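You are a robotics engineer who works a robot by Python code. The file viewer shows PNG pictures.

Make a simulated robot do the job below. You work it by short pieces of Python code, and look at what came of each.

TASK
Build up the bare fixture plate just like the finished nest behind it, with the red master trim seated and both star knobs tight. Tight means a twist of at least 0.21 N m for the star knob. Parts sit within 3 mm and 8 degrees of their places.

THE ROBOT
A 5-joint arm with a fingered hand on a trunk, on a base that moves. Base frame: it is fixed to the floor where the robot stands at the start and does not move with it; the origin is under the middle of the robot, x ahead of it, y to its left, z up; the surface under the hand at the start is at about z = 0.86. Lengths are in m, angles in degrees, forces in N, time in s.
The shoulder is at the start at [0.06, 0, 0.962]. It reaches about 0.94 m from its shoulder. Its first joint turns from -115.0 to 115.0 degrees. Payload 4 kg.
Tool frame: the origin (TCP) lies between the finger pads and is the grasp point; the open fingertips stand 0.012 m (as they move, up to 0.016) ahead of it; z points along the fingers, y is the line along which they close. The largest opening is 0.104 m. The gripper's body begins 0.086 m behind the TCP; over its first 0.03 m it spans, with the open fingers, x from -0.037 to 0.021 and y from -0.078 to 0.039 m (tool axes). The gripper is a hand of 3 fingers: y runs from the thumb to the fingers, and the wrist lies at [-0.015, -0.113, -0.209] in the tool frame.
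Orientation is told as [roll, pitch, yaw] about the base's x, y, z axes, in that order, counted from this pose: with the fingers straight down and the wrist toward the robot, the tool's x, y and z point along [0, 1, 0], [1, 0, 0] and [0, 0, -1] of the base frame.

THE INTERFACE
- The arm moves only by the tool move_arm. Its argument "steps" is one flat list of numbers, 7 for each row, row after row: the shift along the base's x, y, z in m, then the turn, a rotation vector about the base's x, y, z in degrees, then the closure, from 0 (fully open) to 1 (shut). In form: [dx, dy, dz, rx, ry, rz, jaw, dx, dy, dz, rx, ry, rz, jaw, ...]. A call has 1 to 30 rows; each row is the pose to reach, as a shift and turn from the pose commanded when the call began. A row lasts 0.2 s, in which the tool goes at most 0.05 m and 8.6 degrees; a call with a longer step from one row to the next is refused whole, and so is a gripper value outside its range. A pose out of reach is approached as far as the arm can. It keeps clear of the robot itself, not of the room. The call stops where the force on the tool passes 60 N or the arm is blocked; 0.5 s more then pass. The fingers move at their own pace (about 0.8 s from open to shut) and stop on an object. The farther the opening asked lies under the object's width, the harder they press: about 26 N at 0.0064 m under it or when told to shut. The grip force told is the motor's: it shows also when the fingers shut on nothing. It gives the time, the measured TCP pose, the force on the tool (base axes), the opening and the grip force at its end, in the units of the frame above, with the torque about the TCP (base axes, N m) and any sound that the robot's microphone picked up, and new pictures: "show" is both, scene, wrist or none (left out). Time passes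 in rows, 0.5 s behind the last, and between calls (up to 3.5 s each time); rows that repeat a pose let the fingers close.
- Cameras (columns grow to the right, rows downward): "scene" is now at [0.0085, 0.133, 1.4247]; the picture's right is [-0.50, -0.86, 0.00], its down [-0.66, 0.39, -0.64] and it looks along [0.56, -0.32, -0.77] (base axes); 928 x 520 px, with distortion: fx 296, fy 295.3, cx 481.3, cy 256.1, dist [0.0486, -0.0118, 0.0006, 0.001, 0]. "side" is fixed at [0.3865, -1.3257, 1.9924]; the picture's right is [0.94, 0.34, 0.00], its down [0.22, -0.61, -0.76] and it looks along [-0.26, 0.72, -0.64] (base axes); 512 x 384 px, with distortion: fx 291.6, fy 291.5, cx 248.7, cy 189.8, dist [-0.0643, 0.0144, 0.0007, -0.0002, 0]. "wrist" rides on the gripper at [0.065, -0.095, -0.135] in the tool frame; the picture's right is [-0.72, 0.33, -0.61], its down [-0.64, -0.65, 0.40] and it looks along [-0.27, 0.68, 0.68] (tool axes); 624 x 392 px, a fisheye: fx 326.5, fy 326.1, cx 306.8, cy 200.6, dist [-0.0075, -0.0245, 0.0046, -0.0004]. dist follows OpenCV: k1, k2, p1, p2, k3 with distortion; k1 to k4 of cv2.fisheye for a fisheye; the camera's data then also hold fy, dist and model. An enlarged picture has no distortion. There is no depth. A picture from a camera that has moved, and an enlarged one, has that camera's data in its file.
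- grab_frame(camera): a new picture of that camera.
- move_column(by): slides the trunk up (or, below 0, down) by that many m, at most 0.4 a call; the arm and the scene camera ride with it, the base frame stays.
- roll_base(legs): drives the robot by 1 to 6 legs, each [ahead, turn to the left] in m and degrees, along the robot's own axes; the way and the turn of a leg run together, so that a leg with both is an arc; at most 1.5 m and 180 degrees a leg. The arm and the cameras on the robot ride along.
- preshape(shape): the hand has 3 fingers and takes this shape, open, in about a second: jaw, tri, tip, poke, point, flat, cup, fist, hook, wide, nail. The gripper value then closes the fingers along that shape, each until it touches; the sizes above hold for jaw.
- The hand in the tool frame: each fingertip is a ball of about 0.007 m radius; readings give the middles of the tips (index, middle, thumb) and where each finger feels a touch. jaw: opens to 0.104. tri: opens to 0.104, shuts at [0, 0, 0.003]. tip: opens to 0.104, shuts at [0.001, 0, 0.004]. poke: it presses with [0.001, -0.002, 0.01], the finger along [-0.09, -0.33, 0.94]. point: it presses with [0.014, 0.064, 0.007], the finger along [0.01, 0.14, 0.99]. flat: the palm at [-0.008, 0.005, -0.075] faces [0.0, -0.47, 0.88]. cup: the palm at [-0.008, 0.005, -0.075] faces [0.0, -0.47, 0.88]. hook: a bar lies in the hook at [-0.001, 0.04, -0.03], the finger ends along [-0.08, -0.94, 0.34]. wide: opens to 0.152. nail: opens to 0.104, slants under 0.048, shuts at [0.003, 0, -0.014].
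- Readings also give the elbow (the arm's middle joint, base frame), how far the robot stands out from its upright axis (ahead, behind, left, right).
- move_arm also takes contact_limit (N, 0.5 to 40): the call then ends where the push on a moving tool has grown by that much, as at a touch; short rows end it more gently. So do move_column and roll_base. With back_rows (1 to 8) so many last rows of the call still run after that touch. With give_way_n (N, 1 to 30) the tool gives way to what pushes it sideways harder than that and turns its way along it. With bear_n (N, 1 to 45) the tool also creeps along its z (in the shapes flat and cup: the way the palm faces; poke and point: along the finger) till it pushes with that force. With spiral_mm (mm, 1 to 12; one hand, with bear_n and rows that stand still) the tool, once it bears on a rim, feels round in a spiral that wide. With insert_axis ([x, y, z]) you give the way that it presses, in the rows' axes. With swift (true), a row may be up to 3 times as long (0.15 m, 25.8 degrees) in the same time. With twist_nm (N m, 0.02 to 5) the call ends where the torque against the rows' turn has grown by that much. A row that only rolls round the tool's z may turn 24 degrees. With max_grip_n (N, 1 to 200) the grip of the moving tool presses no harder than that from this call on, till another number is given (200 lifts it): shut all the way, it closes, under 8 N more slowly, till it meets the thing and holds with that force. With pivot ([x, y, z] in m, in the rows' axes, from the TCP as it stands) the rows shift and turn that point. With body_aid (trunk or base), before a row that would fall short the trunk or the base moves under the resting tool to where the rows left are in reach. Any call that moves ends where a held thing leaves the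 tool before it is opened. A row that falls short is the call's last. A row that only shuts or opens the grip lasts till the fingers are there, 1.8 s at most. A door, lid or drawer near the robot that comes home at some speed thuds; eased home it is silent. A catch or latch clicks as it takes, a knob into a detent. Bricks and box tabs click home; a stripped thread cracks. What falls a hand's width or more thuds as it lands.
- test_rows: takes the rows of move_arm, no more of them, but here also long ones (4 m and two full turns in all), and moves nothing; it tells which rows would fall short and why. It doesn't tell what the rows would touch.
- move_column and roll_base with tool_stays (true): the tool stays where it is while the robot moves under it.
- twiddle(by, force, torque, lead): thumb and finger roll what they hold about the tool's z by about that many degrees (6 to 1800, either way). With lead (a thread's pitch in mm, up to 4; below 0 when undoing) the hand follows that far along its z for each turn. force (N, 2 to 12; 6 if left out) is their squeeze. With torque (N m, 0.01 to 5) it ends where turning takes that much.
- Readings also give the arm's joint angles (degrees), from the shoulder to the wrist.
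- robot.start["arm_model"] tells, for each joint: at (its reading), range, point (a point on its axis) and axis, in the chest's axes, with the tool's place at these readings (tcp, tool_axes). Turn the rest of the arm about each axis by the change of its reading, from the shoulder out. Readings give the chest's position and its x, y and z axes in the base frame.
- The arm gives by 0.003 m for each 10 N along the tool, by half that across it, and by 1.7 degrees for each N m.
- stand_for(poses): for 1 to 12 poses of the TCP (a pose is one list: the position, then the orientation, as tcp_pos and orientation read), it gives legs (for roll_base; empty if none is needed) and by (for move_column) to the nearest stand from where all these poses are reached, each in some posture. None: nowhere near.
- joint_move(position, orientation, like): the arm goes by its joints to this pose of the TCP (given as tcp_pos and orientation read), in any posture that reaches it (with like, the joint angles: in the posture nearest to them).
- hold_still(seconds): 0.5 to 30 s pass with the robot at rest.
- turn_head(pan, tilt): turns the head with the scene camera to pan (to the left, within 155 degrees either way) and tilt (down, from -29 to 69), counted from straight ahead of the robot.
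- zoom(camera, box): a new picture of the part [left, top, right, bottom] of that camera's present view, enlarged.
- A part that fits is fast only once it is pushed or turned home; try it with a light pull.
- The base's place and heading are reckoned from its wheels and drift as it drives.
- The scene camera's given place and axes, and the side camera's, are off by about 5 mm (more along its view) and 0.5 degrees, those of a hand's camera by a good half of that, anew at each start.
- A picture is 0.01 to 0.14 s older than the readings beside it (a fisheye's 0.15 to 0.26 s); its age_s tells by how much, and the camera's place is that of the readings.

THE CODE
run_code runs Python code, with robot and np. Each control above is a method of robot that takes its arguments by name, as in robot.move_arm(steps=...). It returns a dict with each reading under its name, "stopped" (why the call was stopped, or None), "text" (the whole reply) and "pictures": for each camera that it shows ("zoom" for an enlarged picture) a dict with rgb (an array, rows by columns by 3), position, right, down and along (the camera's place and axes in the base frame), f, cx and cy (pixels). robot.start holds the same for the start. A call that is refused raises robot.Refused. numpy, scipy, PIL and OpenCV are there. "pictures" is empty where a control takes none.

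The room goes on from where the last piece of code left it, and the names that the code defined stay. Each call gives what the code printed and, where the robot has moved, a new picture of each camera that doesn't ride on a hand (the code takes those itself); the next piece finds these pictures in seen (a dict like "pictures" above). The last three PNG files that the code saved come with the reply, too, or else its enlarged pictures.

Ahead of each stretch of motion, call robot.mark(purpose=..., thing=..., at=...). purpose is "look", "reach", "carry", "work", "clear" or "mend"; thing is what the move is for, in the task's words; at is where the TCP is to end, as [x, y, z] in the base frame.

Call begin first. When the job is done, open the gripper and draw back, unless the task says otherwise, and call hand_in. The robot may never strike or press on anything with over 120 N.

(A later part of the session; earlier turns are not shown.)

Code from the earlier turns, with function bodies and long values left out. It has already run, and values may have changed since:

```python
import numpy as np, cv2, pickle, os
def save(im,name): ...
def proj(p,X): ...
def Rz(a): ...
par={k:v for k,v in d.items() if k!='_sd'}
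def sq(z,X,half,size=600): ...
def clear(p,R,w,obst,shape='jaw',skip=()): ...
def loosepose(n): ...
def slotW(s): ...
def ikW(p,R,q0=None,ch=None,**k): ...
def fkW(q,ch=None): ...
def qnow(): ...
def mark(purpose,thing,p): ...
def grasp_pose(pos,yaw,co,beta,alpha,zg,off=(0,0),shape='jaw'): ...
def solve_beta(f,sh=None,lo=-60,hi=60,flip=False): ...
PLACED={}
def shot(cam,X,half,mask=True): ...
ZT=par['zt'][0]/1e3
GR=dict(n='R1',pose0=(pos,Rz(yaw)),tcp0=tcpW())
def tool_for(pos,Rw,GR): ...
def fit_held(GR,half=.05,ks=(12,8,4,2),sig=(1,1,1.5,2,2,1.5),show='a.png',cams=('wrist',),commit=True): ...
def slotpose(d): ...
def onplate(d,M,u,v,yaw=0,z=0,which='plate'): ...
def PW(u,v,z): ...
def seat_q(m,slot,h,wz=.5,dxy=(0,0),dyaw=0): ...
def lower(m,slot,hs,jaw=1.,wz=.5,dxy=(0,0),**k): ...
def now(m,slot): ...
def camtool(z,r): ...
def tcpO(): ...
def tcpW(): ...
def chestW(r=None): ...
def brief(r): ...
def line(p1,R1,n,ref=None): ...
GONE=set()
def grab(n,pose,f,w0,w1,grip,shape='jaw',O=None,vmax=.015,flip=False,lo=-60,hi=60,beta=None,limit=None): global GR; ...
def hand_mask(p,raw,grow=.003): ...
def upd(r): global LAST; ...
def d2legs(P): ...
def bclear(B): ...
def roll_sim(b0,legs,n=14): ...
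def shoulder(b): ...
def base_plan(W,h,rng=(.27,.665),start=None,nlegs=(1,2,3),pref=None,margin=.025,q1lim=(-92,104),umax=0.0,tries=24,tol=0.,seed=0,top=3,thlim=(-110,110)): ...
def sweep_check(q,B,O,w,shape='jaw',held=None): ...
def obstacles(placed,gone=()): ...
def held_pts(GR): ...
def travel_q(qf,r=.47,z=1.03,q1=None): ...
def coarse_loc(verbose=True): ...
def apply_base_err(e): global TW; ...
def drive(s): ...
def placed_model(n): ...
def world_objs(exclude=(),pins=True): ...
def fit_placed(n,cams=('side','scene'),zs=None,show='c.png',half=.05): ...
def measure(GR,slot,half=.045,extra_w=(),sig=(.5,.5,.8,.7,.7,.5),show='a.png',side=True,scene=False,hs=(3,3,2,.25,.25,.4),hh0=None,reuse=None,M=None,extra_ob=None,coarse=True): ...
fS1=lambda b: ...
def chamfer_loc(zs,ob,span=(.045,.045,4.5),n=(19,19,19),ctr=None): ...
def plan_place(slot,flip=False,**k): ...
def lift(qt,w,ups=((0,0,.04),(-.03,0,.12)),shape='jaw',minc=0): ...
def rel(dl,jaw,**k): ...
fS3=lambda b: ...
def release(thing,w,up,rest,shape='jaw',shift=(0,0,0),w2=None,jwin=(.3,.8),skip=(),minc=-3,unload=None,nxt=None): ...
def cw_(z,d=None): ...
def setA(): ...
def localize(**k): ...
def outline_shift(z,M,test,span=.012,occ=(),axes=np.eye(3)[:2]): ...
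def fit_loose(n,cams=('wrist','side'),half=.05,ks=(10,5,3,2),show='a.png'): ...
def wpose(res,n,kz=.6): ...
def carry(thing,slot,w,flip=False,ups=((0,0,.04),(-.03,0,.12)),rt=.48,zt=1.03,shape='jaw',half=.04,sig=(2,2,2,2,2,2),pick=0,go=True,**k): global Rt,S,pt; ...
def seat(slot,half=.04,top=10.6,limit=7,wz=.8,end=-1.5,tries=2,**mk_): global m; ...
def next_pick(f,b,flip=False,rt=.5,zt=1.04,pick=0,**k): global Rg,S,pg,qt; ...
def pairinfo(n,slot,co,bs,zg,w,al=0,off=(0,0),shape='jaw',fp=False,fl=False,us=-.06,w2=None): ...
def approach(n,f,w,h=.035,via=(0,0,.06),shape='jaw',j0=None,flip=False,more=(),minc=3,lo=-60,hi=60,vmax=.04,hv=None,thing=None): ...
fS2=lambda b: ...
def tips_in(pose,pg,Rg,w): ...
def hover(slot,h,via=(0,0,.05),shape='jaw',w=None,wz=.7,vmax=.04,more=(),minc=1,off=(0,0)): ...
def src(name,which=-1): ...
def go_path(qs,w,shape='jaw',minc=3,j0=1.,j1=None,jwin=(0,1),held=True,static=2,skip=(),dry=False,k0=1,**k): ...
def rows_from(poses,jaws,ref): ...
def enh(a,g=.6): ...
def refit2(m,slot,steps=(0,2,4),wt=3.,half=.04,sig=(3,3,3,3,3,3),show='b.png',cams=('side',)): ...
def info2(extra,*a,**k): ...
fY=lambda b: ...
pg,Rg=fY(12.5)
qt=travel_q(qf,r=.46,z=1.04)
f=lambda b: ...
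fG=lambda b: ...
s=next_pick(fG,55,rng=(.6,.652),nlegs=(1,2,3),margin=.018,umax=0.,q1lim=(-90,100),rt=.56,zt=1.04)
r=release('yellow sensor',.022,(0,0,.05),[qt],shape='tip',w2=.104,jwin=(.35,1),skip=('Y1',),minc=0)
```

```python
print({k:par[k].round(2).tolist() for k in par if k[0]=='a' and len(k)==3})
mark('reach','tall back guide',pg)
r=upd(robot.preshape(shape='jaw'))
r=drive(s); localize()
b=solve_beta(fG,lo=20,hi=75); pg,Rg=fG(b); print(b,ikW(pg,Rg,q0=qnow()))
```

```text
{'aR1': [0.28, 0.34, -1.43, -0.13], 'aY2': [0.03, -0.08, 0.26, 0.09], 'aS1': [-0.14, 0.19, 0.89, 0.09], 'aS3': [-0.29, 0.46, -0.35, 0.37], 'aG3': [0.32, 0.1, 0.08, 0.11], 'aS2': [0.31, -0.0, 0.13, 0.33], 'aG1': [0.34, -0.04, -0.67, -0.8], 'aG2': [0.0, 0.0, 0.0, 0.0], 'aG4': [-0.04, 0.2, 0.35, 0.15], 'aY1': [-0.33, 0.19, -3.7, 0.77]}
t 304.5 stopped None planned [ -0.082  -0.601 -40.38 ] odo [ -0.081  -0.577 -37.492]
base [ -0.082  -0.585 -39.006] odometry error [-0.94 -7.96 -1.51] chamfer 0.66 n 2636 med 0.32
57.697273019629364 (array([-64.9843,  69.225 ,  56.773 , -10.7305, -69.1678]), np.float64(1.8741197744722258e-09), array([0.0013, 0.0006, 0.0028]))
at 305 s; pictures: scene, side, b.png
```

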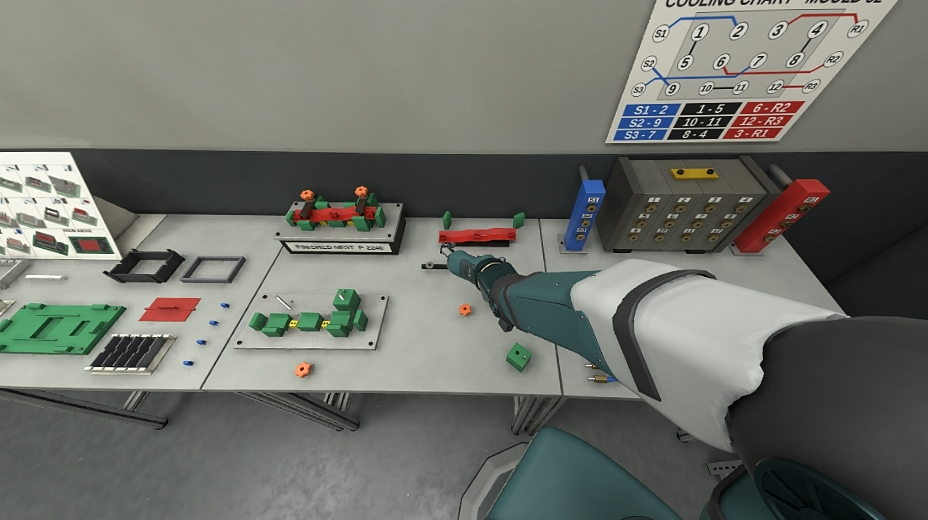

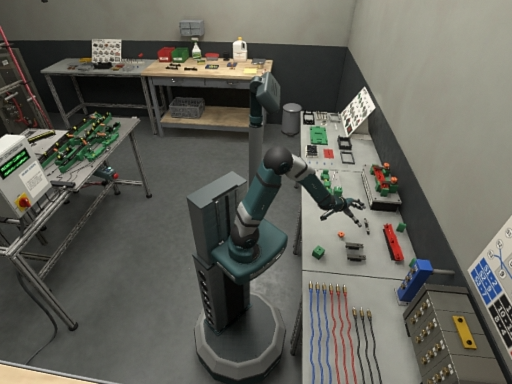

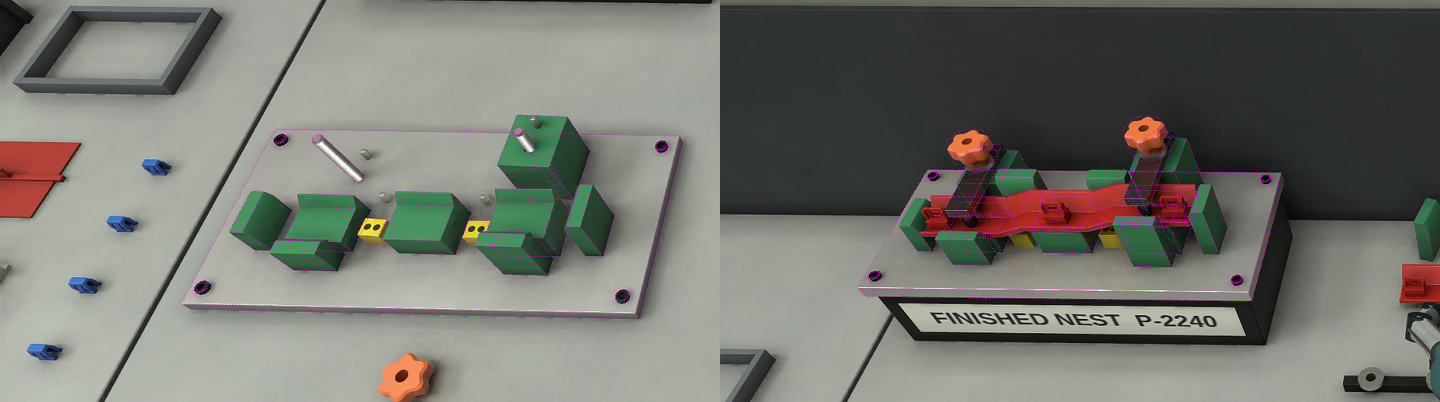

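```python
r=approach('G5',fG,.036,h=.032,via=(-.03,-.015,.05),j0=0,lo=20,hi=75)
res,zs=fit_loose('G5')
```

```text
rows 11 min clearance (np.float64(16.4), 'G5', 10)  q end [-65.   65.6  58.4  -8.7 -69.2]
beta 57.7 q [-65.   69.2  56.8 -10.7 -69.2] at grasp [(np.float64(20.7), 'T'), (np.float64(21.7), 'wall'), (np.float64(27.8), 'table'), (np.float64(28.4), 'W2')]
t 307.2 W [ 735.6 -283.3  936.1] ori [-57.6  -0.1  74. ] F(W) [-0.7  0.1  0.8] M [-0.01, 0.02, 0.03] w 0.0372 g 0.0 q [-65.1  65.6  57.9  -8.2 -69.1] chest z 1.1201 stopped None
    fingertips: [[0.0054, 0.025, 0.004], [-0.0103, 0.0247, 0.0034], [0.0002, -0.0263, 0.0029]]
wrist [ 734.79 -287.81 -105.8    -0.52] delta [-2.66 -3.51  0.2 ] {(0, 'G5'): (237, 0.22)}
side [ 737.28 -284.81 -106.16   -0.  ] delta [-0.17 -0.5  -0.16] {(0, 'G5'): (29, 0.05)}
at 307 s; pictures: scene, side, a.png
```

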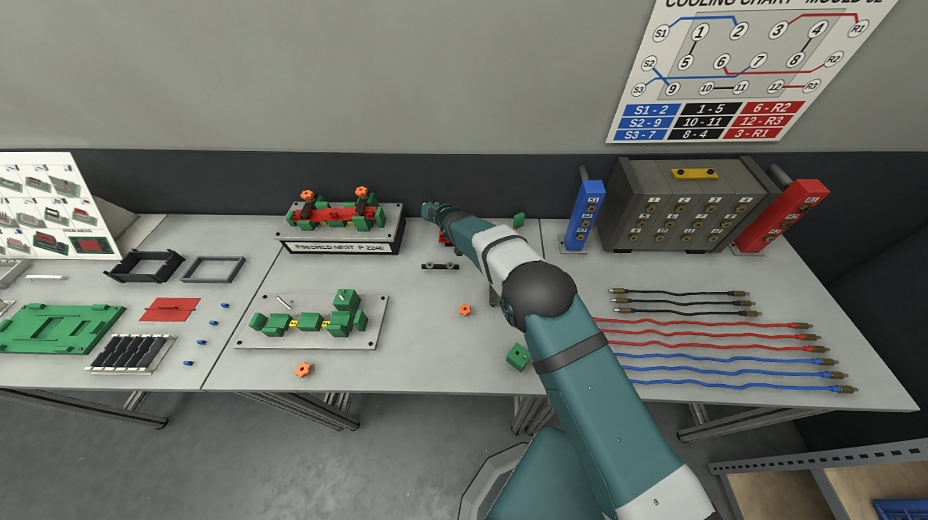

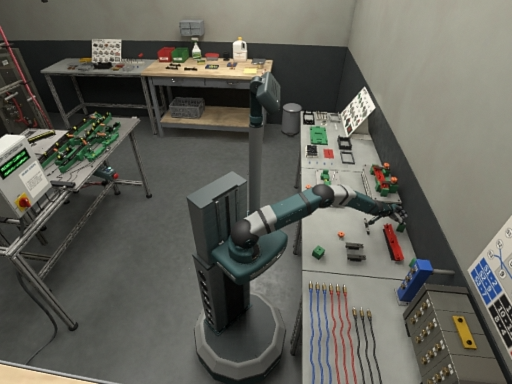

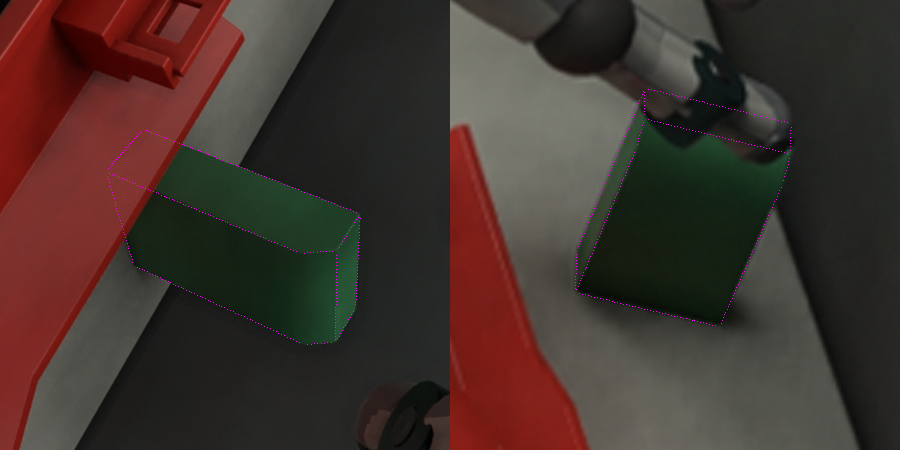

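```python
pose=wpose(res,'G5'); f=lambda b:grasp_pose(*pose,180,b,0,.041)
print(tips_in(pose,*f(57.5),.0136))
r=grab('G5',pose,f,.036,.026,15,lo=20,hi=75)
x=fit_held(GR,half=.045,ks=(16,8,4,2),sig=(2,2,2,2,2,2),commit=False)
```

```text
[[-13.8  -3.5  34.9]
 [-13.8   5.4  48.9]
 [ 13.8  -0.7  40.3]]
beta 58.6 q [-64.9  68.5  59.  -12.8 -69.8] [0. 0. 0.]
t 310.2 W [ 732.  -288.7  902.3] ori [-58.5  -0.2  74. ] F(W) [ 0.3 -0.3  1.1] M [0.0, 0.0, 0.02] w 0.0088 g 15.3 q [-64.8  68.   59.7 -13.3 -69.5] chest z 1.1201 stopped None
    fingertips: [[0.0071, 0.012, 0.0045], [-0.0098, 0.0122, 0.0043], [0.0004, -0.0123, 0.0026]] | touch: [[0.007, 0.007, 0.0042], [-0.0097, 0.0067, 0.004], [-0.0003, -0.007, 0.0028]]
err [ 0.6  -1.81 -0.27] [ 0.22  0.04 -0.21]
in-hand change [ 0.15 -1.98  0.03  1.79  0.55 -0.51] [0.08 0.11 0.15 0.11 0.29 0.2 ] {(0, 'G5'): (118, 0.1)}
at 310 s; pictures: scene, side, a.png
```

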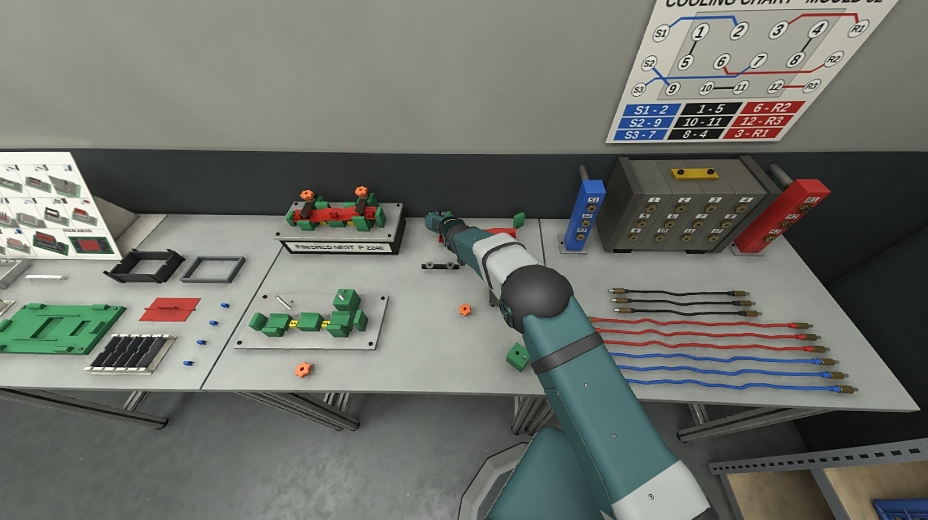

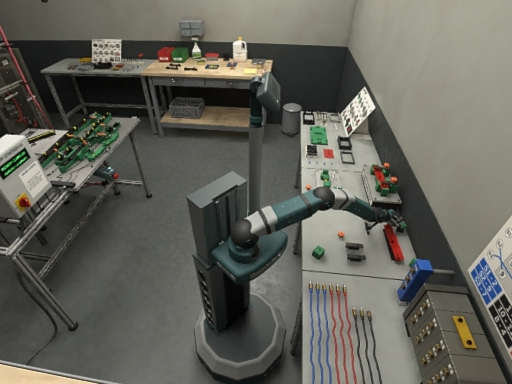

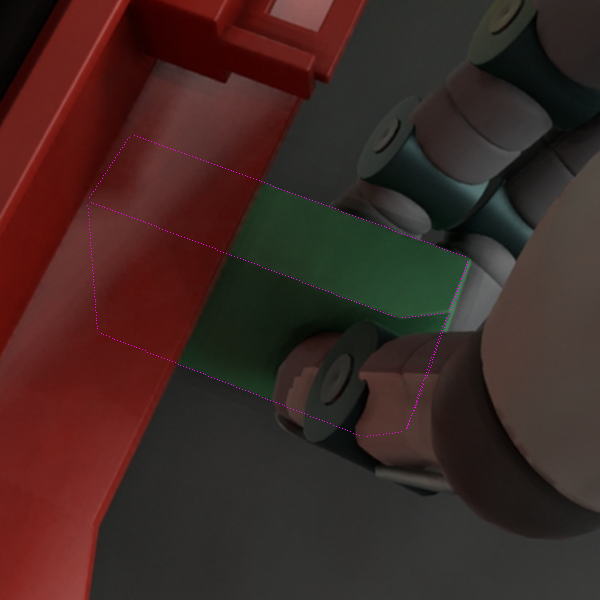

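```python
x=fit_held(GR,half=.045,ks=(16,8,4,2),sig=(2,2,2,2,2,2))
carry('tall back guide','bR',.014,half=.045,rng=(.38,.62),pref=lambda b,r:.3*abs(b[2]+90),nlegs=(2,),margin=.02,umax=0.,q1lim=(-88,100),rt=.58,zt=1.06,ups=((0,0,.06),(-.03,-.015,.14)))
```

```text
in-hand change [ 0.15 -1.98  0.02  1.78  0.53 -0.51] [0.08 0.11 0.15 0.11 0.29 0.2 ] {(0, 'G5'): (118, 0.1)}
0 cost 2.32 legs [[-0.325, -58.316], [-0.928, -1.035]] end [ -0.065   0.622 -98.604] r 0.543 q1 -51 clear 0.037
1 cost 4.35 legs [[-0.443, 139.22], [1.304, -47.837]] end [-0.071  0.471 52.131] r 0.483 q1 100 clear 0.051
final q [-50.7  54.   88.2 -29.  -68.9]
sweep clearance (np.float64(114.1), 'held-G1') tcp u 0.17..0.52 v -0.80..0.11 z 1.060
rows 13 min clearance (np.float64(26.9), 'wall', 0)  q end [-50.7  15.8 126.8 -29.4 -68.9]
t 313.5 W [ 535.7 -535.6 1062.1] ori [-59.5  -1.4  60. ] F(W) [ 0.5 -1.   0.3] M [-0.03, -0.02, 0.04] w 0.0089 g 14.4 q [-51.   15.3 127.4 -29.8 -69.2] chest z 1.1201 stopped None
    fingertips: [[0.0049, 0.0119, 0.0046], [-0.0106, 0.0133, 0.0034], [0.0006, -0.0118, 0.0031]] | touch: [[0.0053, 0.0079, 0.0038], [-0.0104, 0.0069, 0.0037], [0.0005, -0.0074, 0.0031]]
in-hand change [-1.13  0.33  0.32 -0.77 -1.37  3.49] [0.03 0.07 0.11 0.05 0.1  0.08] {(0, 'G5'): (230, 0.14)}
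0 cost 2.32 legs [[-0.323, -58.223], [-0.924, -1.02]] end [ -0.067   0.617 -98.495] r 0.547 q1 -51 clear 0.037
t 320.5 stopped None planned [ -0.067   0.617 -98.495] odo [ -0.108   0.587 -95.671]
    ['touch: [[0.0051, 0.0071, 0.0041], [-0.0102, 0.0072, 0.0038], [-0.0003, -0.0076, 0.0037]]']
base [ -0.116   0.598 -95.463] odometry error [-7.99 11.3   0.21] chamfer 0.46 n 2562 med 0.3
at slot q [-51.7  55.1  83.2 -21.8 -69. ] pos err 0.0 rot [ 1.12 -1.08  2.63]
at 321 s; pictures: scene, side, a.png, b.png
```

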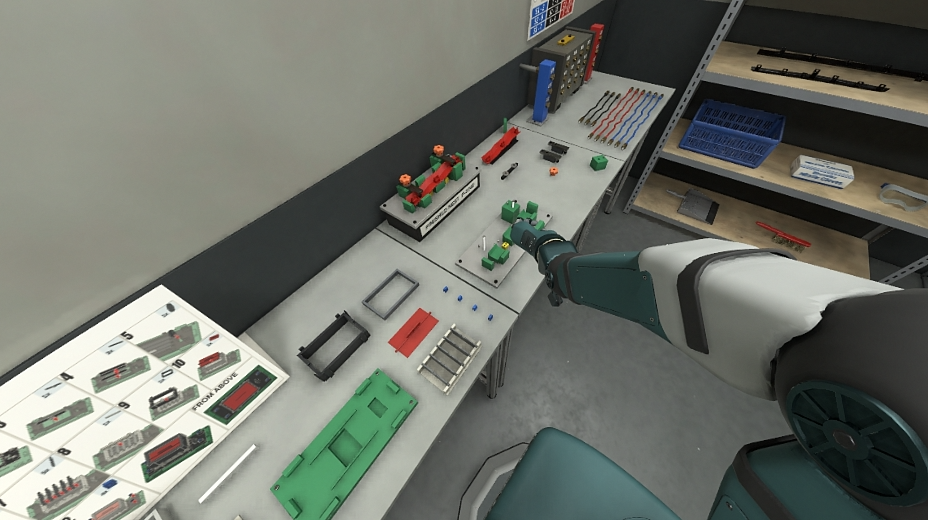

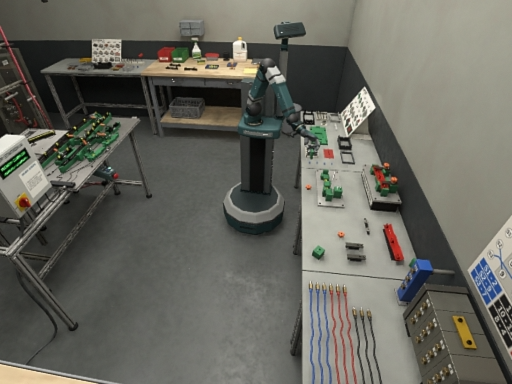

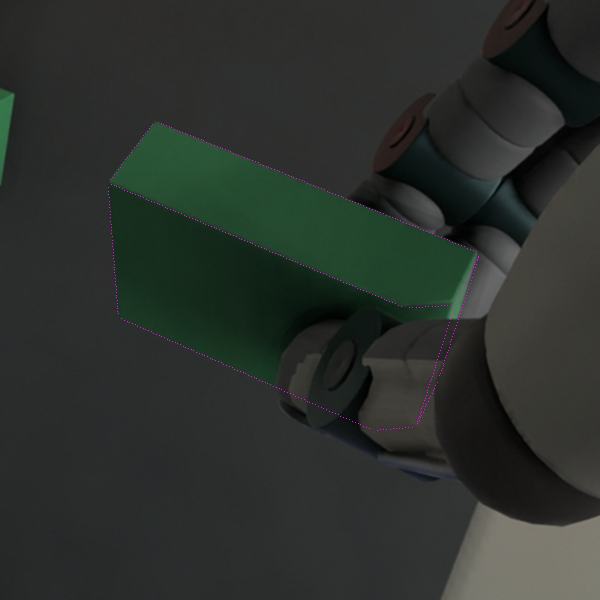

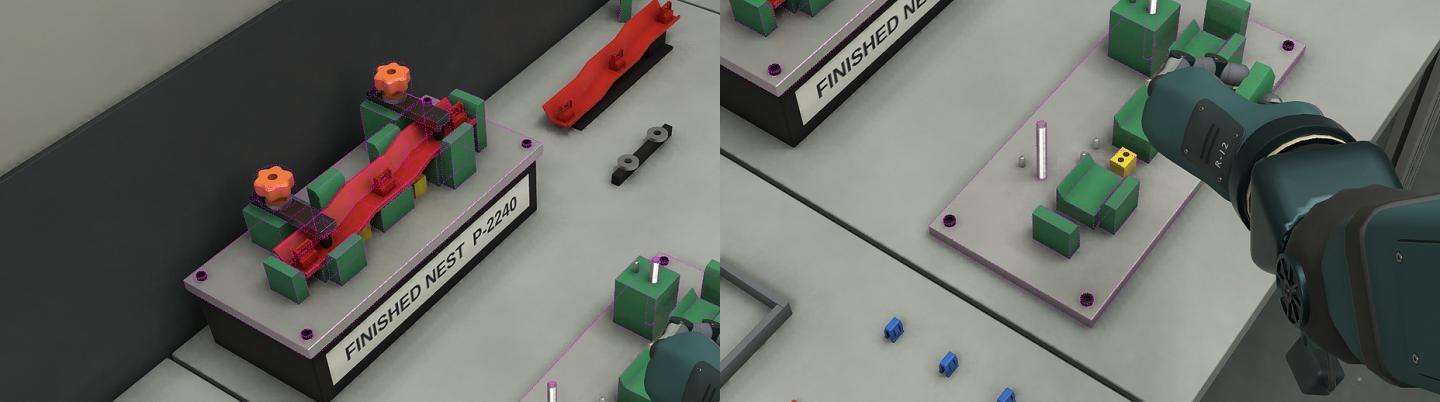

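```python
x=fit_held(GR,half=.045,ks=(16,8,4,2),sig=(2,2,2,3,3,3))
ps,ys=slotW('bR'); pt,Rt=tool_for(ps,Rz(ys),GR)
for wz in (1,.7): 
    q,e,rr=ikW(pt,Rt,tool=GR['t'],q0=qnow(),wrot=np.diag([1,1,wz])); print(q.round(1),rr.round(2),clear(*fkW(q),.0125,obstacles(PLACED,GONE),'jaw'))
```

```text
in-hand change [-0.13  0.75  1.23  0.82  0.53 -2.21] [0.04 0.08 0.11 0.06 0.09 0.08] {(0, 'G5'): (222, 0.26)}
[-51.7  55.1  84.5 -25.  -67.6] [ 1.01 -0.98  2.55] [(np.float64(7.8), 'S3'), (np.float64(8.2), 'R1'), (np.float64(11.1), 'S1'), (np.float64(17.2), 'Y2')]
[-51.7  55.1  84.5 -25.1 -68.3] [ 0.55 -0.55  2.9 ] [(np.float64(7.6), 'S3'), (np.float64(8.7), 'R1'), (np.float64(11.3), 'S1'), (np.float64(17.4), 'Y2')]
at 321 s; pictures: a.png
```

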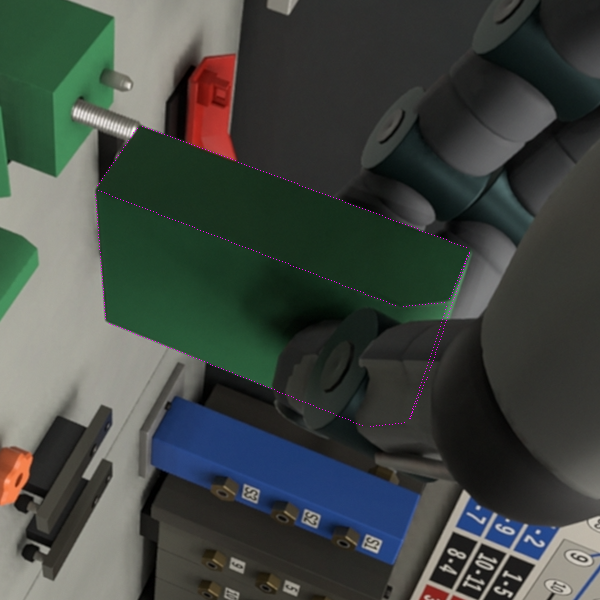

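```python
r=hover('bR',.018,via=(.001,.006,.055),w=.014,off=(.002,.002),wz=1.)
x=fit_held(GR,half=.045,ks=(12,8,4,2),sig=(1,1,1,2,2,2),show='b.png')
m=measure(GR,'bR',half=.045,sig=(.5,.5,.6,.8,.8,.8))
```

```text
residual rot [ 1.08 -1.03  2.72]
rows 9 min clearance (np.float64(3.8), 'held-S3', 8)  q end [-51.9  52.9  85.1 -23.4 -67.5]
t 323.5 W [408.9  -8.7 930.2] ori [-57.1  -1.7   3.8] F(W) [-0.5 -0.1  1. ] M [0.02, -0.02, 0.01] w 0.0085 g 15.1 q [-52.   53.1  85.3 -23.8 -67.3] chest z 1.1203 stopped None
    fingertips: [[0.0064, 0.012, 0.0039], [-0.0113, 0.0123, 0.0046], [0.001, -0.0123, 0.0034]] | touch: [[0.0057, 0.0064, 0.0045], [-0.01, 0.0079, 0.0036], [0.0, -0.0073, 0.0026]]
in-hand change [ 0.13 -0.27 -0.29  0.05  0.03  1.03] [0.07 0.11 0.14 0.08 0.12 0.12] {(0, 'G5'): (173, 0.32)}
x [ 0.07 -0.15 -0.21 -0.19 -0.11  0.03] hh [ 1.67  0.75  1.28  0.19  0.43 -0.03] side [-0.11 -0.3 ] {'wrist': (4782, 0.68), 'wrist*': (411, 0.31), 'side': (912, 0.26), 'side*': (34, 1.04)}
OFFSET from seat mm [ 4.76  2.91 16.79] rot [ 1.38 -1.68  2.3 ]
at 324 s; pictures: scene, side, b.png, a.png
```

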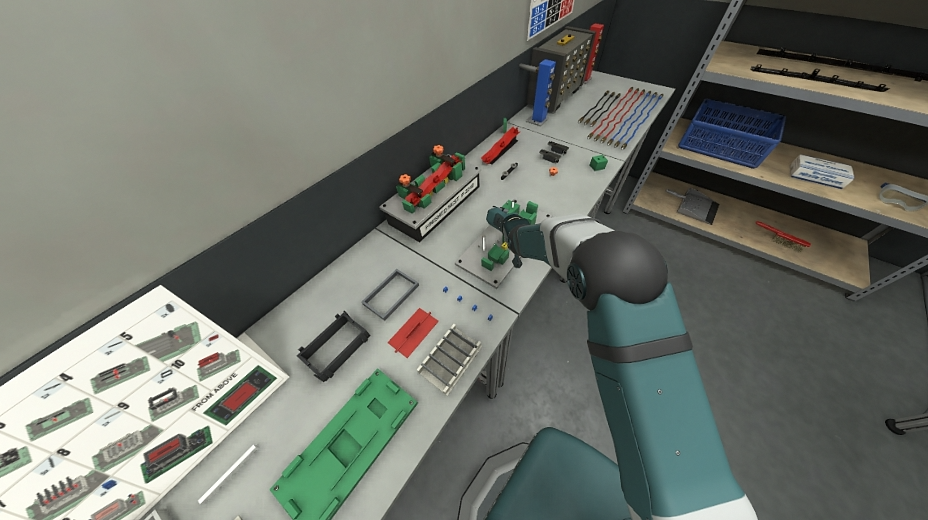

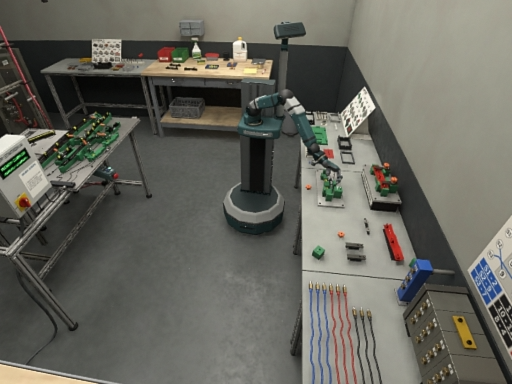

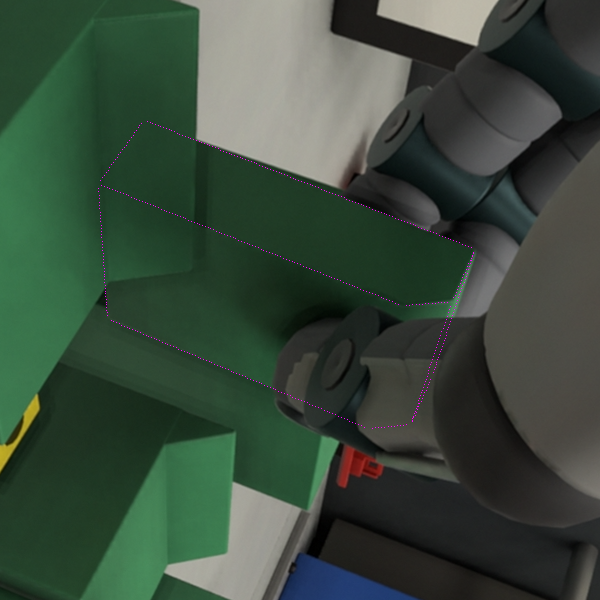

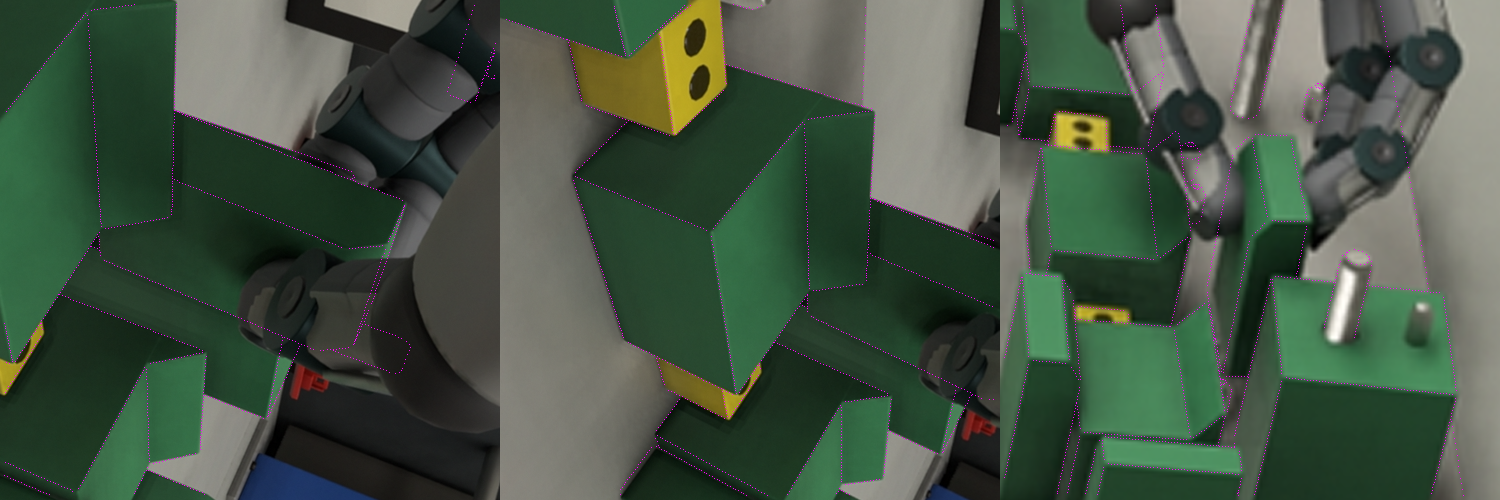

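```python
s_=src('refit2').replace("{n:(mod,testof(n))}","{n:(mod,testof(n)),**{k_:((lambda mm:lambda d:mm)(v_[0](par)),'occ') for k_,v_ in world_objs(pins=False).items() if k_ in PLACED and k_!=n}}"); exec(s_)
refit2(m,'bR',steps=(-2,0,2),half=.045,wt=2.,sig=(2,2,2,2,2,2))
refit2(m,'bR',steps=(0,),half=.045,wt=2.,sig=(2,2,2,2,2,2))
print(seat_q(m,'bR',11,1,(0,0))[2])
```

```text
-2 [-0.17  0.42  0.58  0.32  0.2  -0.02] {(0, 'G5'): (150, 0.24), (1, 'G5'): (26, 1.62)}
0 [-0.16  0.4   0.55  0.3   0.19 -0.05] {(0, 'G5'): (150, 0.24), (1, 'G5'): (26, 1.61)}
2 [-0.17  0.41  0.57  0.31  0.21 -0.04] {(0, 'G5'): (150, 0.24), (1, 'G5'): (26, 1.59)}
OFFSET [ 5.04  2.5  16.62] rot [ 1.58 -1.47  2.07]
0 [-0.24  0.4   0.54  0.36  0.28  0.08] {(0, 'G5'): (147, 0.25), (1, 'G5'): (26, 1.18)}
OFFSET [ 5.36  2.13 16.51] rot [ 1.85 -1.33  1.72]
[ 0.7266 -0.7054  1.8713]
at 324 s; pictures: b.png
```

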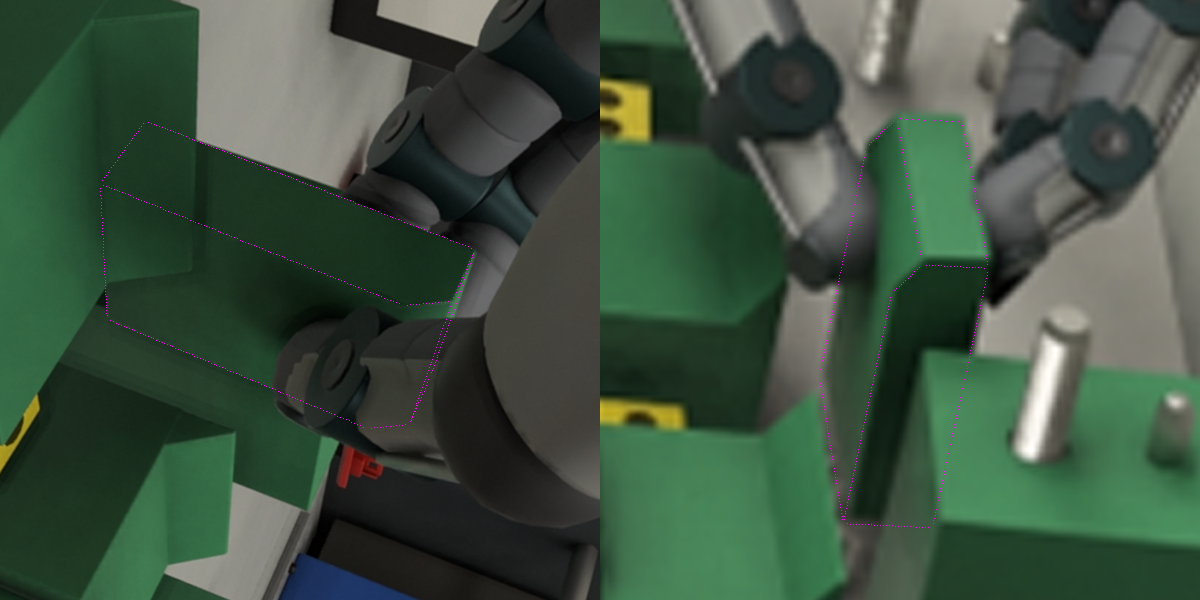

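```python
r=lower(m,'bR',[14.5,12,11.3,10.6,9,7,4.5,2.5,1,0,-.8],wz=1.,dxy=(0,-.3),contact_limit=5)
m=measure(GR,'bR',half=.045,sig=(.6,.6,.6,2,2,2),hh0=m['d']['hh'])
```

```text
residual rot [ 0.72 -0.7   1.86] q [-51.6  55.3  85.  -26.  -68.7]
t 326.1 W [402.7 -13.  914.5] ori [-58.   -1.    3.7] F(W) [-0.6 -0.2  0.3] M [-0.07, 0.06, 0.01] w 0.0085 g 14.1 q [-51.6  54.9  85.4 -25.9 -68.5] chest z 1.1203 stopped None
    fingertips: [[0.0064, 0.012, 0.0039], [-0.0109, 0.0114, 0.0048], [0.001, -0.0123, 0.0034]] | touch: [[0.006, 0.0076, 0.0044], [-0.01, 0.0079, 0.0047], [0.0, -0.0065, 0.0026]]
by readings: offset [-1.21 -2.83  0.94] rot [ 0.85 -0.75  1.65]
x [ 0.24 -0.08 -0.08 -0.05 -0.43  0.63] hh [2.91 3.43 1.28 0.25 0.33 0.22] side [-0.07 -0.14] {'wrist': (4487, 0.7), 'wrist*': (290, 0.41), 'side': (947, 0.28), 'side*': (19, 0.43)}
OFFSET from seat mm [ 0.43 -0.2   0.83] rot [ 0.51 -1.43  1.61]
at 326 s; pictures: scene, side, a.png
```

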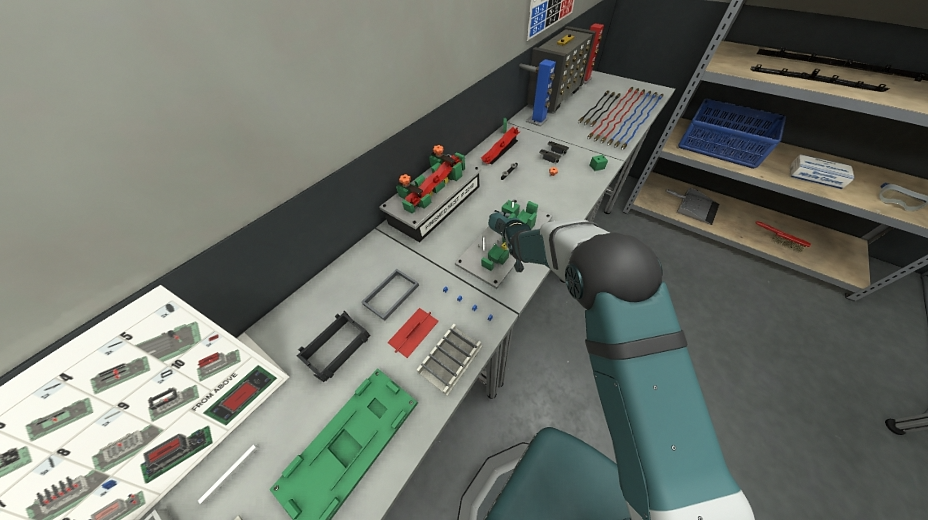

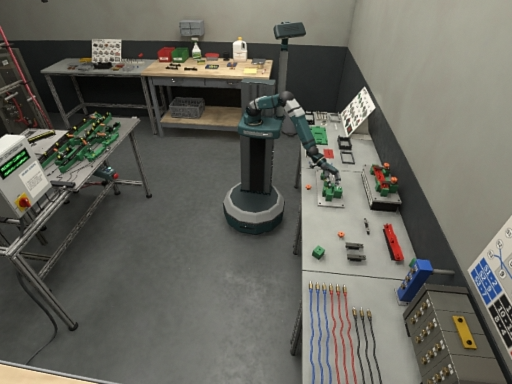

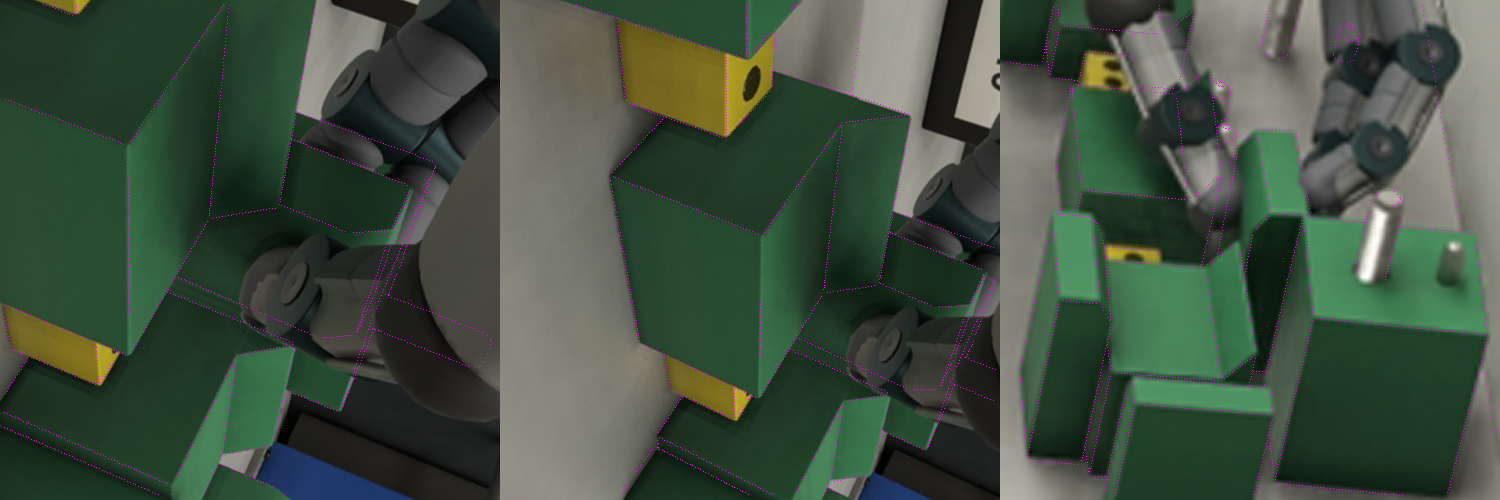

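```python
PLACED['G5']='bR'
for al in (4,7): pairinfo('G6','bL',180,(25,30,35,40),.041,.026,al=al,w2=.018,us=-.05)
p,R=tcpW()
for w in (.0125,.02,.024): print(w,clear(p,R,w,obstacles(PLACED,GONE),'jaw'))
```

```text
G6 bL b 25 | az 5.9 v -0.59 r 0.642 wall:2.8 T:22 table:31.9 | az -26.7 v 0.31 r 0.371 studL:5.7 S3:12.6 S2:15
G6 bL b 30 | az 1.9 v -0.53 r 0.631 wall:4.8 T:19.8 table:31.3 | az -30.6 v 0.35 r 0.385 studL:3.3 S3:12.5 S2:15
G6 bL b 35 | az -1.6 v -0.48 r 0.622 wall:6.7 T:17.6 table:30.7 | az -34.1 v 0.40 r 0.401 studL:1.5 S3:12.4 S2:15.1
G6 bL b 40 | az -4.7 v -0.43 r 0.616 wall:8.7 T:15 table:30.2 | az -37.2 v 0.44 r 0.417 studL:0.5 S3:12.2 S2:15.1
G6 bL b 25 | az 8.2 v -0.62 r 0.638 wall:5.1 T:21.6 table:31.7 | az -24.4 v 0.28 r 0.352 studL:4.8 S3:12 S2:14.8
G6 bL b 30 | az 4.4 v -0.56 r 0.625 wall:7.1 T:19.5 table:31.7 | az -28.1 v 0.33 r 0.364 studL:2.1 S3:11.8 S2:14.9
G6 bL b 35 | az 1.1 v -0.51 r 0.615 wall:9.2 T:17.3 table:31.6 | az -31.4 v 0.37 r 0.376 studL:-0.2 S3:11.7 S2:15
G6 bL b 40 | az -1.8 v -0.47 r 0.608 wall:11.2 T:14.7 table:31 | az -34.4 v 0.40 r 0.389 studL:-1.7 S3:11.5 S2:15.2
0.0125 [(np.float64(5.5), 'R1'), (np.float64(8.9), 'S1'), (np.float64(11.1), 'S3'), (np.float64(16.2), 'Y2')]
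0.02 [(np.float64(5.8), 'R1'), (np.float64(8.8), 'S1'), (np.float64(13.2), 'S3'), (np.float64(15.6), 'Y2')]
0.024 [(np.float64(6.0), 'R1'), (np.float64(8.6), 'S1'), (np.float64(14.4), 'S3'), (np.float64(15.5), 'Y2')]
at 326 s; pictures: none, as the robot has not moved
```

```python
O=obstacles(PLACED,('G6',))
for b_ in (28,33,38,43):
  for oy in (0,.003,.005):
    p_,R_=grasp_pose(*loosepose('G6'),180,b_,7,.041,off=(0,oy)); c1=clear(p_,R_,.026,O)[0]
    p_,R_=grasp_pose(*slotW('bL'),180,b_,4.5,.041,off=(0,oy)); c2=clear(p_,R_,.0125,O)[:2]; c3=clear(p_,R_,.019,O)[0]
    print(b_,oy,c1,c2,c3,tips_in(slotW('bL'),p_,R_,.0136).tolist())
```

```text
28 0 (np.float64(6.3), 'wall') [(np.float64(3.0), 'studL'), (np.float64(12.2), 'S3')] (np.float64(4.2), 'studL') [[-13.8, -6.5, 38.4], [-13.8, 8.0, 46.2], [13.8, -0.5, 39.8]]
28 0.003 (np.float64(4.7), 'wall') [(np.float64(5.5), 'studL'), (np.float64(9.4), 'S3')] (np.float64(6.5), 'studL') [[-13.8, -3.5, 38.4], [-13.8, 11.0, 46.2], [13.8, 2.5, 39.8]]
28 0.005 (np.float64(3.7), 'wall') [(np.float64(7.3), 'studL'), (np.float64(7.5), 'S3')] (np.float64(7.8), 'S3') [[-13.8, -1.5, 38.4], [-13.8, 13.0, 46.2], [13.8, 4.5, 39.8]]
33 0 (np.float64(8.4), 'wall') [(np.float64(0.8), 'studL'), (np.float64(12.1), 'S3')] (np.float64(2.1), 'studL') [[-13.8, -6.3, 37.8], [-13.8, 7.5, 46.8], [13.8, -0.4, 39.7]]
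33 0.003 (np.float64(6.8), 'wall') [(np.float64(3.3), 'studL'), (np.float64(9.3), 'S3')] (np.float64(4.3), 'studL') [[-13.8, -3.3, 37.8], [-13.8, 10.5, 46.8], [13.8, 2.6, 39.7]]
33 0.005 (np.float64(5.7), 'wall') [(np.float64(4.5), 'studL'), (np.float64(7.4), 'S3')] (np.float64(5.7), 'studL') [[-13.8, -1.3, 37.8], [-13.8, 12.5, 46.8], [13.8, 4.6, 39.7]]
38 0 (np.float64(10.4), 'wall') [(np.float64(-0.8), 'studL'), (np.float64(12.0), 'S3')] (np.float64(0.8), 'studL') [[-13.8, -6.0, 37.3], [-13.8, 7.0, 47.5], [13.8, -0.2, 39.7]]
38 0.003 (np.float64(8.8), 'wall') [(np.float64(1.0), 'studL'), (np.float64(9.2), 'S3')] (np.float64(2.5), 'studL') [[-13.8, -3.0, 37.3], [-13.8, 10.0, 47.5], [13.8, 2.8, 39.7]]
38 0.005 (np.float64(7.7), 'wall') [(np.float64(1.3), 'studL'), (np.float64(7.3), 'S3')] (np.float64(2.5), 'studL') [[-13.8, -1.0, 37.3], [-13.8, 12.0, 47.5], [13.8, 4.8, 39.7]]
43 0 (np.float64(12.3), 'wall') [(np.float64(-1.8), 'studL'), (np.float64(11.9), 'S3')] (np.float64(-0.1), 'studL') [[-13.8, -5.7, 36.8], [-13.8, 6.4, 48.1], [13.8, -0.1, 39.7]]
43 0.003 (np.float64(10.7), 'wall') [(np.float64(-1.5), 'studL'), (np.float64(9.1), 'S3')] (np.float64(-0.1), 'studL') [[-13.8, -2.7, 36.8], [-13.8, 9.4, 48.1], [13.8, 2.9, 39.7]]
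43 0.005 (np.float64(9.7), 'wall') [(np.float64(-1.5), 'studL'), (np.float64(7.2), 'S3')] (np.float64(-0.1), 'studL') [[-13.8, -0.7, 36.8], [-13.8, 11.4, 48.1], [13.8, 4.9, 39.7]]
at 326 s; pictures: none, as the robot has not moved
```

```python
fG=lambda b:grasp_pose(*loosepose('G6'),180,b,7,.041,off=(0,.003))
s=next_pick(fG,30,rng=(.58,.645),nlegs=(1,2,3),margin=.02,umax=0.,q1lim=(-85,100),rt=.52,zt=1.04)
r=release('tall back guide',.023,(0,0,.045),[qt],w2=.03,jwin=(.4,.9),skip=('G5',),minc=2)
fit_placed('G5')
```

```text
0 cost 1.78 legs [[0.843, 9.038], [0.271, 13.817]] end [ -0.086  -0.51  -72.904] r 0.645 q1 -77 clear 0.039
1 cost 1.90 legs [[0.808, 8.674], [0.168, 6.395], [0.139, 7.83]] end [ -0.086  -0.51  -72.859] r 0.645 q1 -77 clear 0.039
2 cost 4.68 legs [[0.122, 170.0], [-1.31, 24.222], [0.099, -39.294]] end [-0.099 -0.619 59.169] r 0.645 q1 55 clear 0.027
pick q [-77.3  64.6  56.7   7.2 -39.7]
sweep clearance (np.float64(81.7), 'studR') tcp u 0.36..0.45 v -0.54..0.31 z 1.040
rows 13 min clearance (np.float64(21.6), 'R1', 0)  q end [-77.3   9.  128.1  -8.5 -39.7]
t 330.2 W [ 368.4  365.3 1039.7] ori [-30.2  -6.3  12.8] F(W) [-0.9 -0.4  0. ] M [0.01, 0.01, 0.02] w 0.028 g 0.2 q [-77.7   8.7 128.3  -8.7 -39.7] chest z 1.1203 stopped None
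    fingertips: [[0.0054, 0.0218, 0.004], [-0.0111, 0.0222, 0.0042], [0.0006, -0.0233, 0.0023]]
G5 in bR du,dv,dyaw,dz [ 0.19 -0.4   1.4  -0.07] sd [0.08 0.15 0.17 0.17] {'side': (22, 0.1), 'scene': (72, 0.1)}
at 330 s; pictures: scene, side, c.png
```

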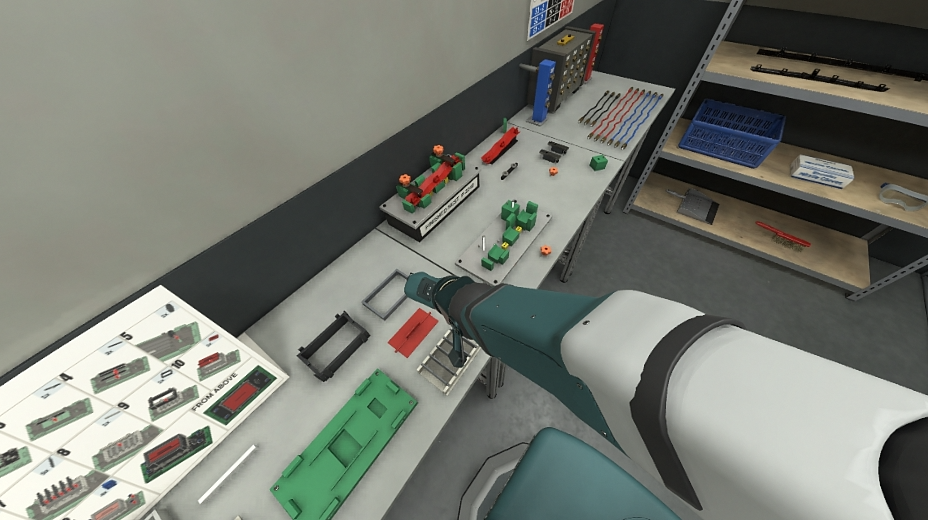

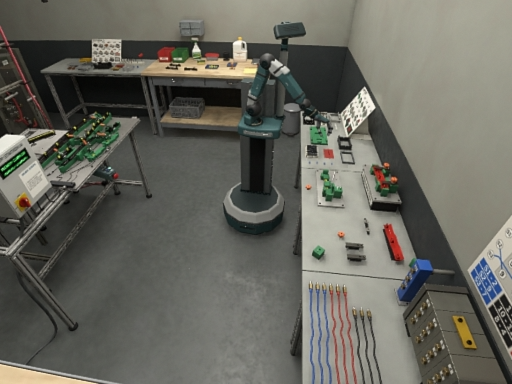

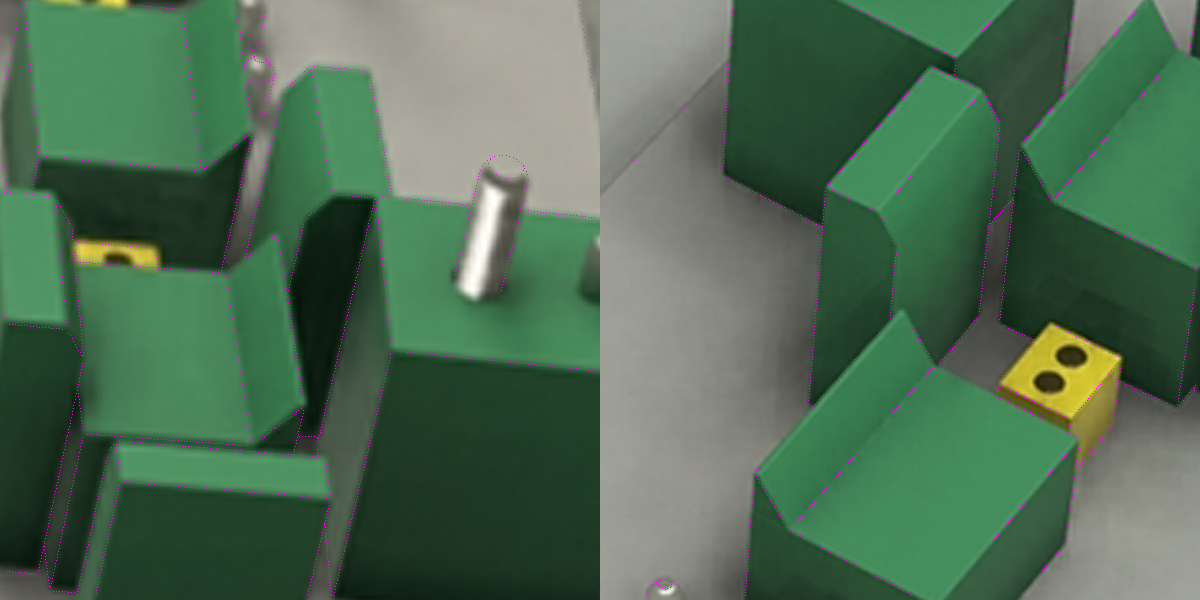

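```python
mark('reach','tall back guide',pg)
r=drive(s); localize()
b=solve_beta(fG,lo=5,hi=60); pg,Rg=fG(b); print(b,ikW(pg,Rg,q0=qnow()),clear(pg,Rg,.026,obstacles(PLACED,('G6',))))
X=np.array([.765,-.516,ZT]); zs_=[shot('side',X,.1),shot('scene',X,.1)]
ims=[]
for z in zs_:
    q=sq(cw_(z),X,.07); im=q['rgb'].copy()
    for u_ in (.775,.780,.785):
        for v_ in np.arange(-.6,-.44,.004):
            x_,y_=proj(q,np.array([u_,v_,ZT]))[0]; cv2.circle(im,(int(round(x_)),int(round(y_))),1,(255,0,255) if u_==.780 else (0,255,255),-1)
    ims.append(im)
save(np.hstack(ims),'a.png')
```

```text
t 336.3 stopped None planned [ -0.086  -0.51  -72.904] odo [ -0.078  -0.487 -71.548]
base [ -0.083  -0.496 -72.254] odometry error [-4.91 -9.71 -0.71] chamfer 0.86 n 2623 med 0.38
31.325738860285647 (array([-76.0327,  63.3859,  59.4101,   5.1232, -41.222 ]), np.float64(1.9328595356262018e-09), array([0.0023, 0.0001, 0.0027])) [(np.float64(6.1), 'wall'), (np.float64(21.3), 'T'), (np.float64(31.7), 'table'), (np.float64(58.4), 'stands')]
at 336 s; pictures: scene, side, b.png, a.png
```

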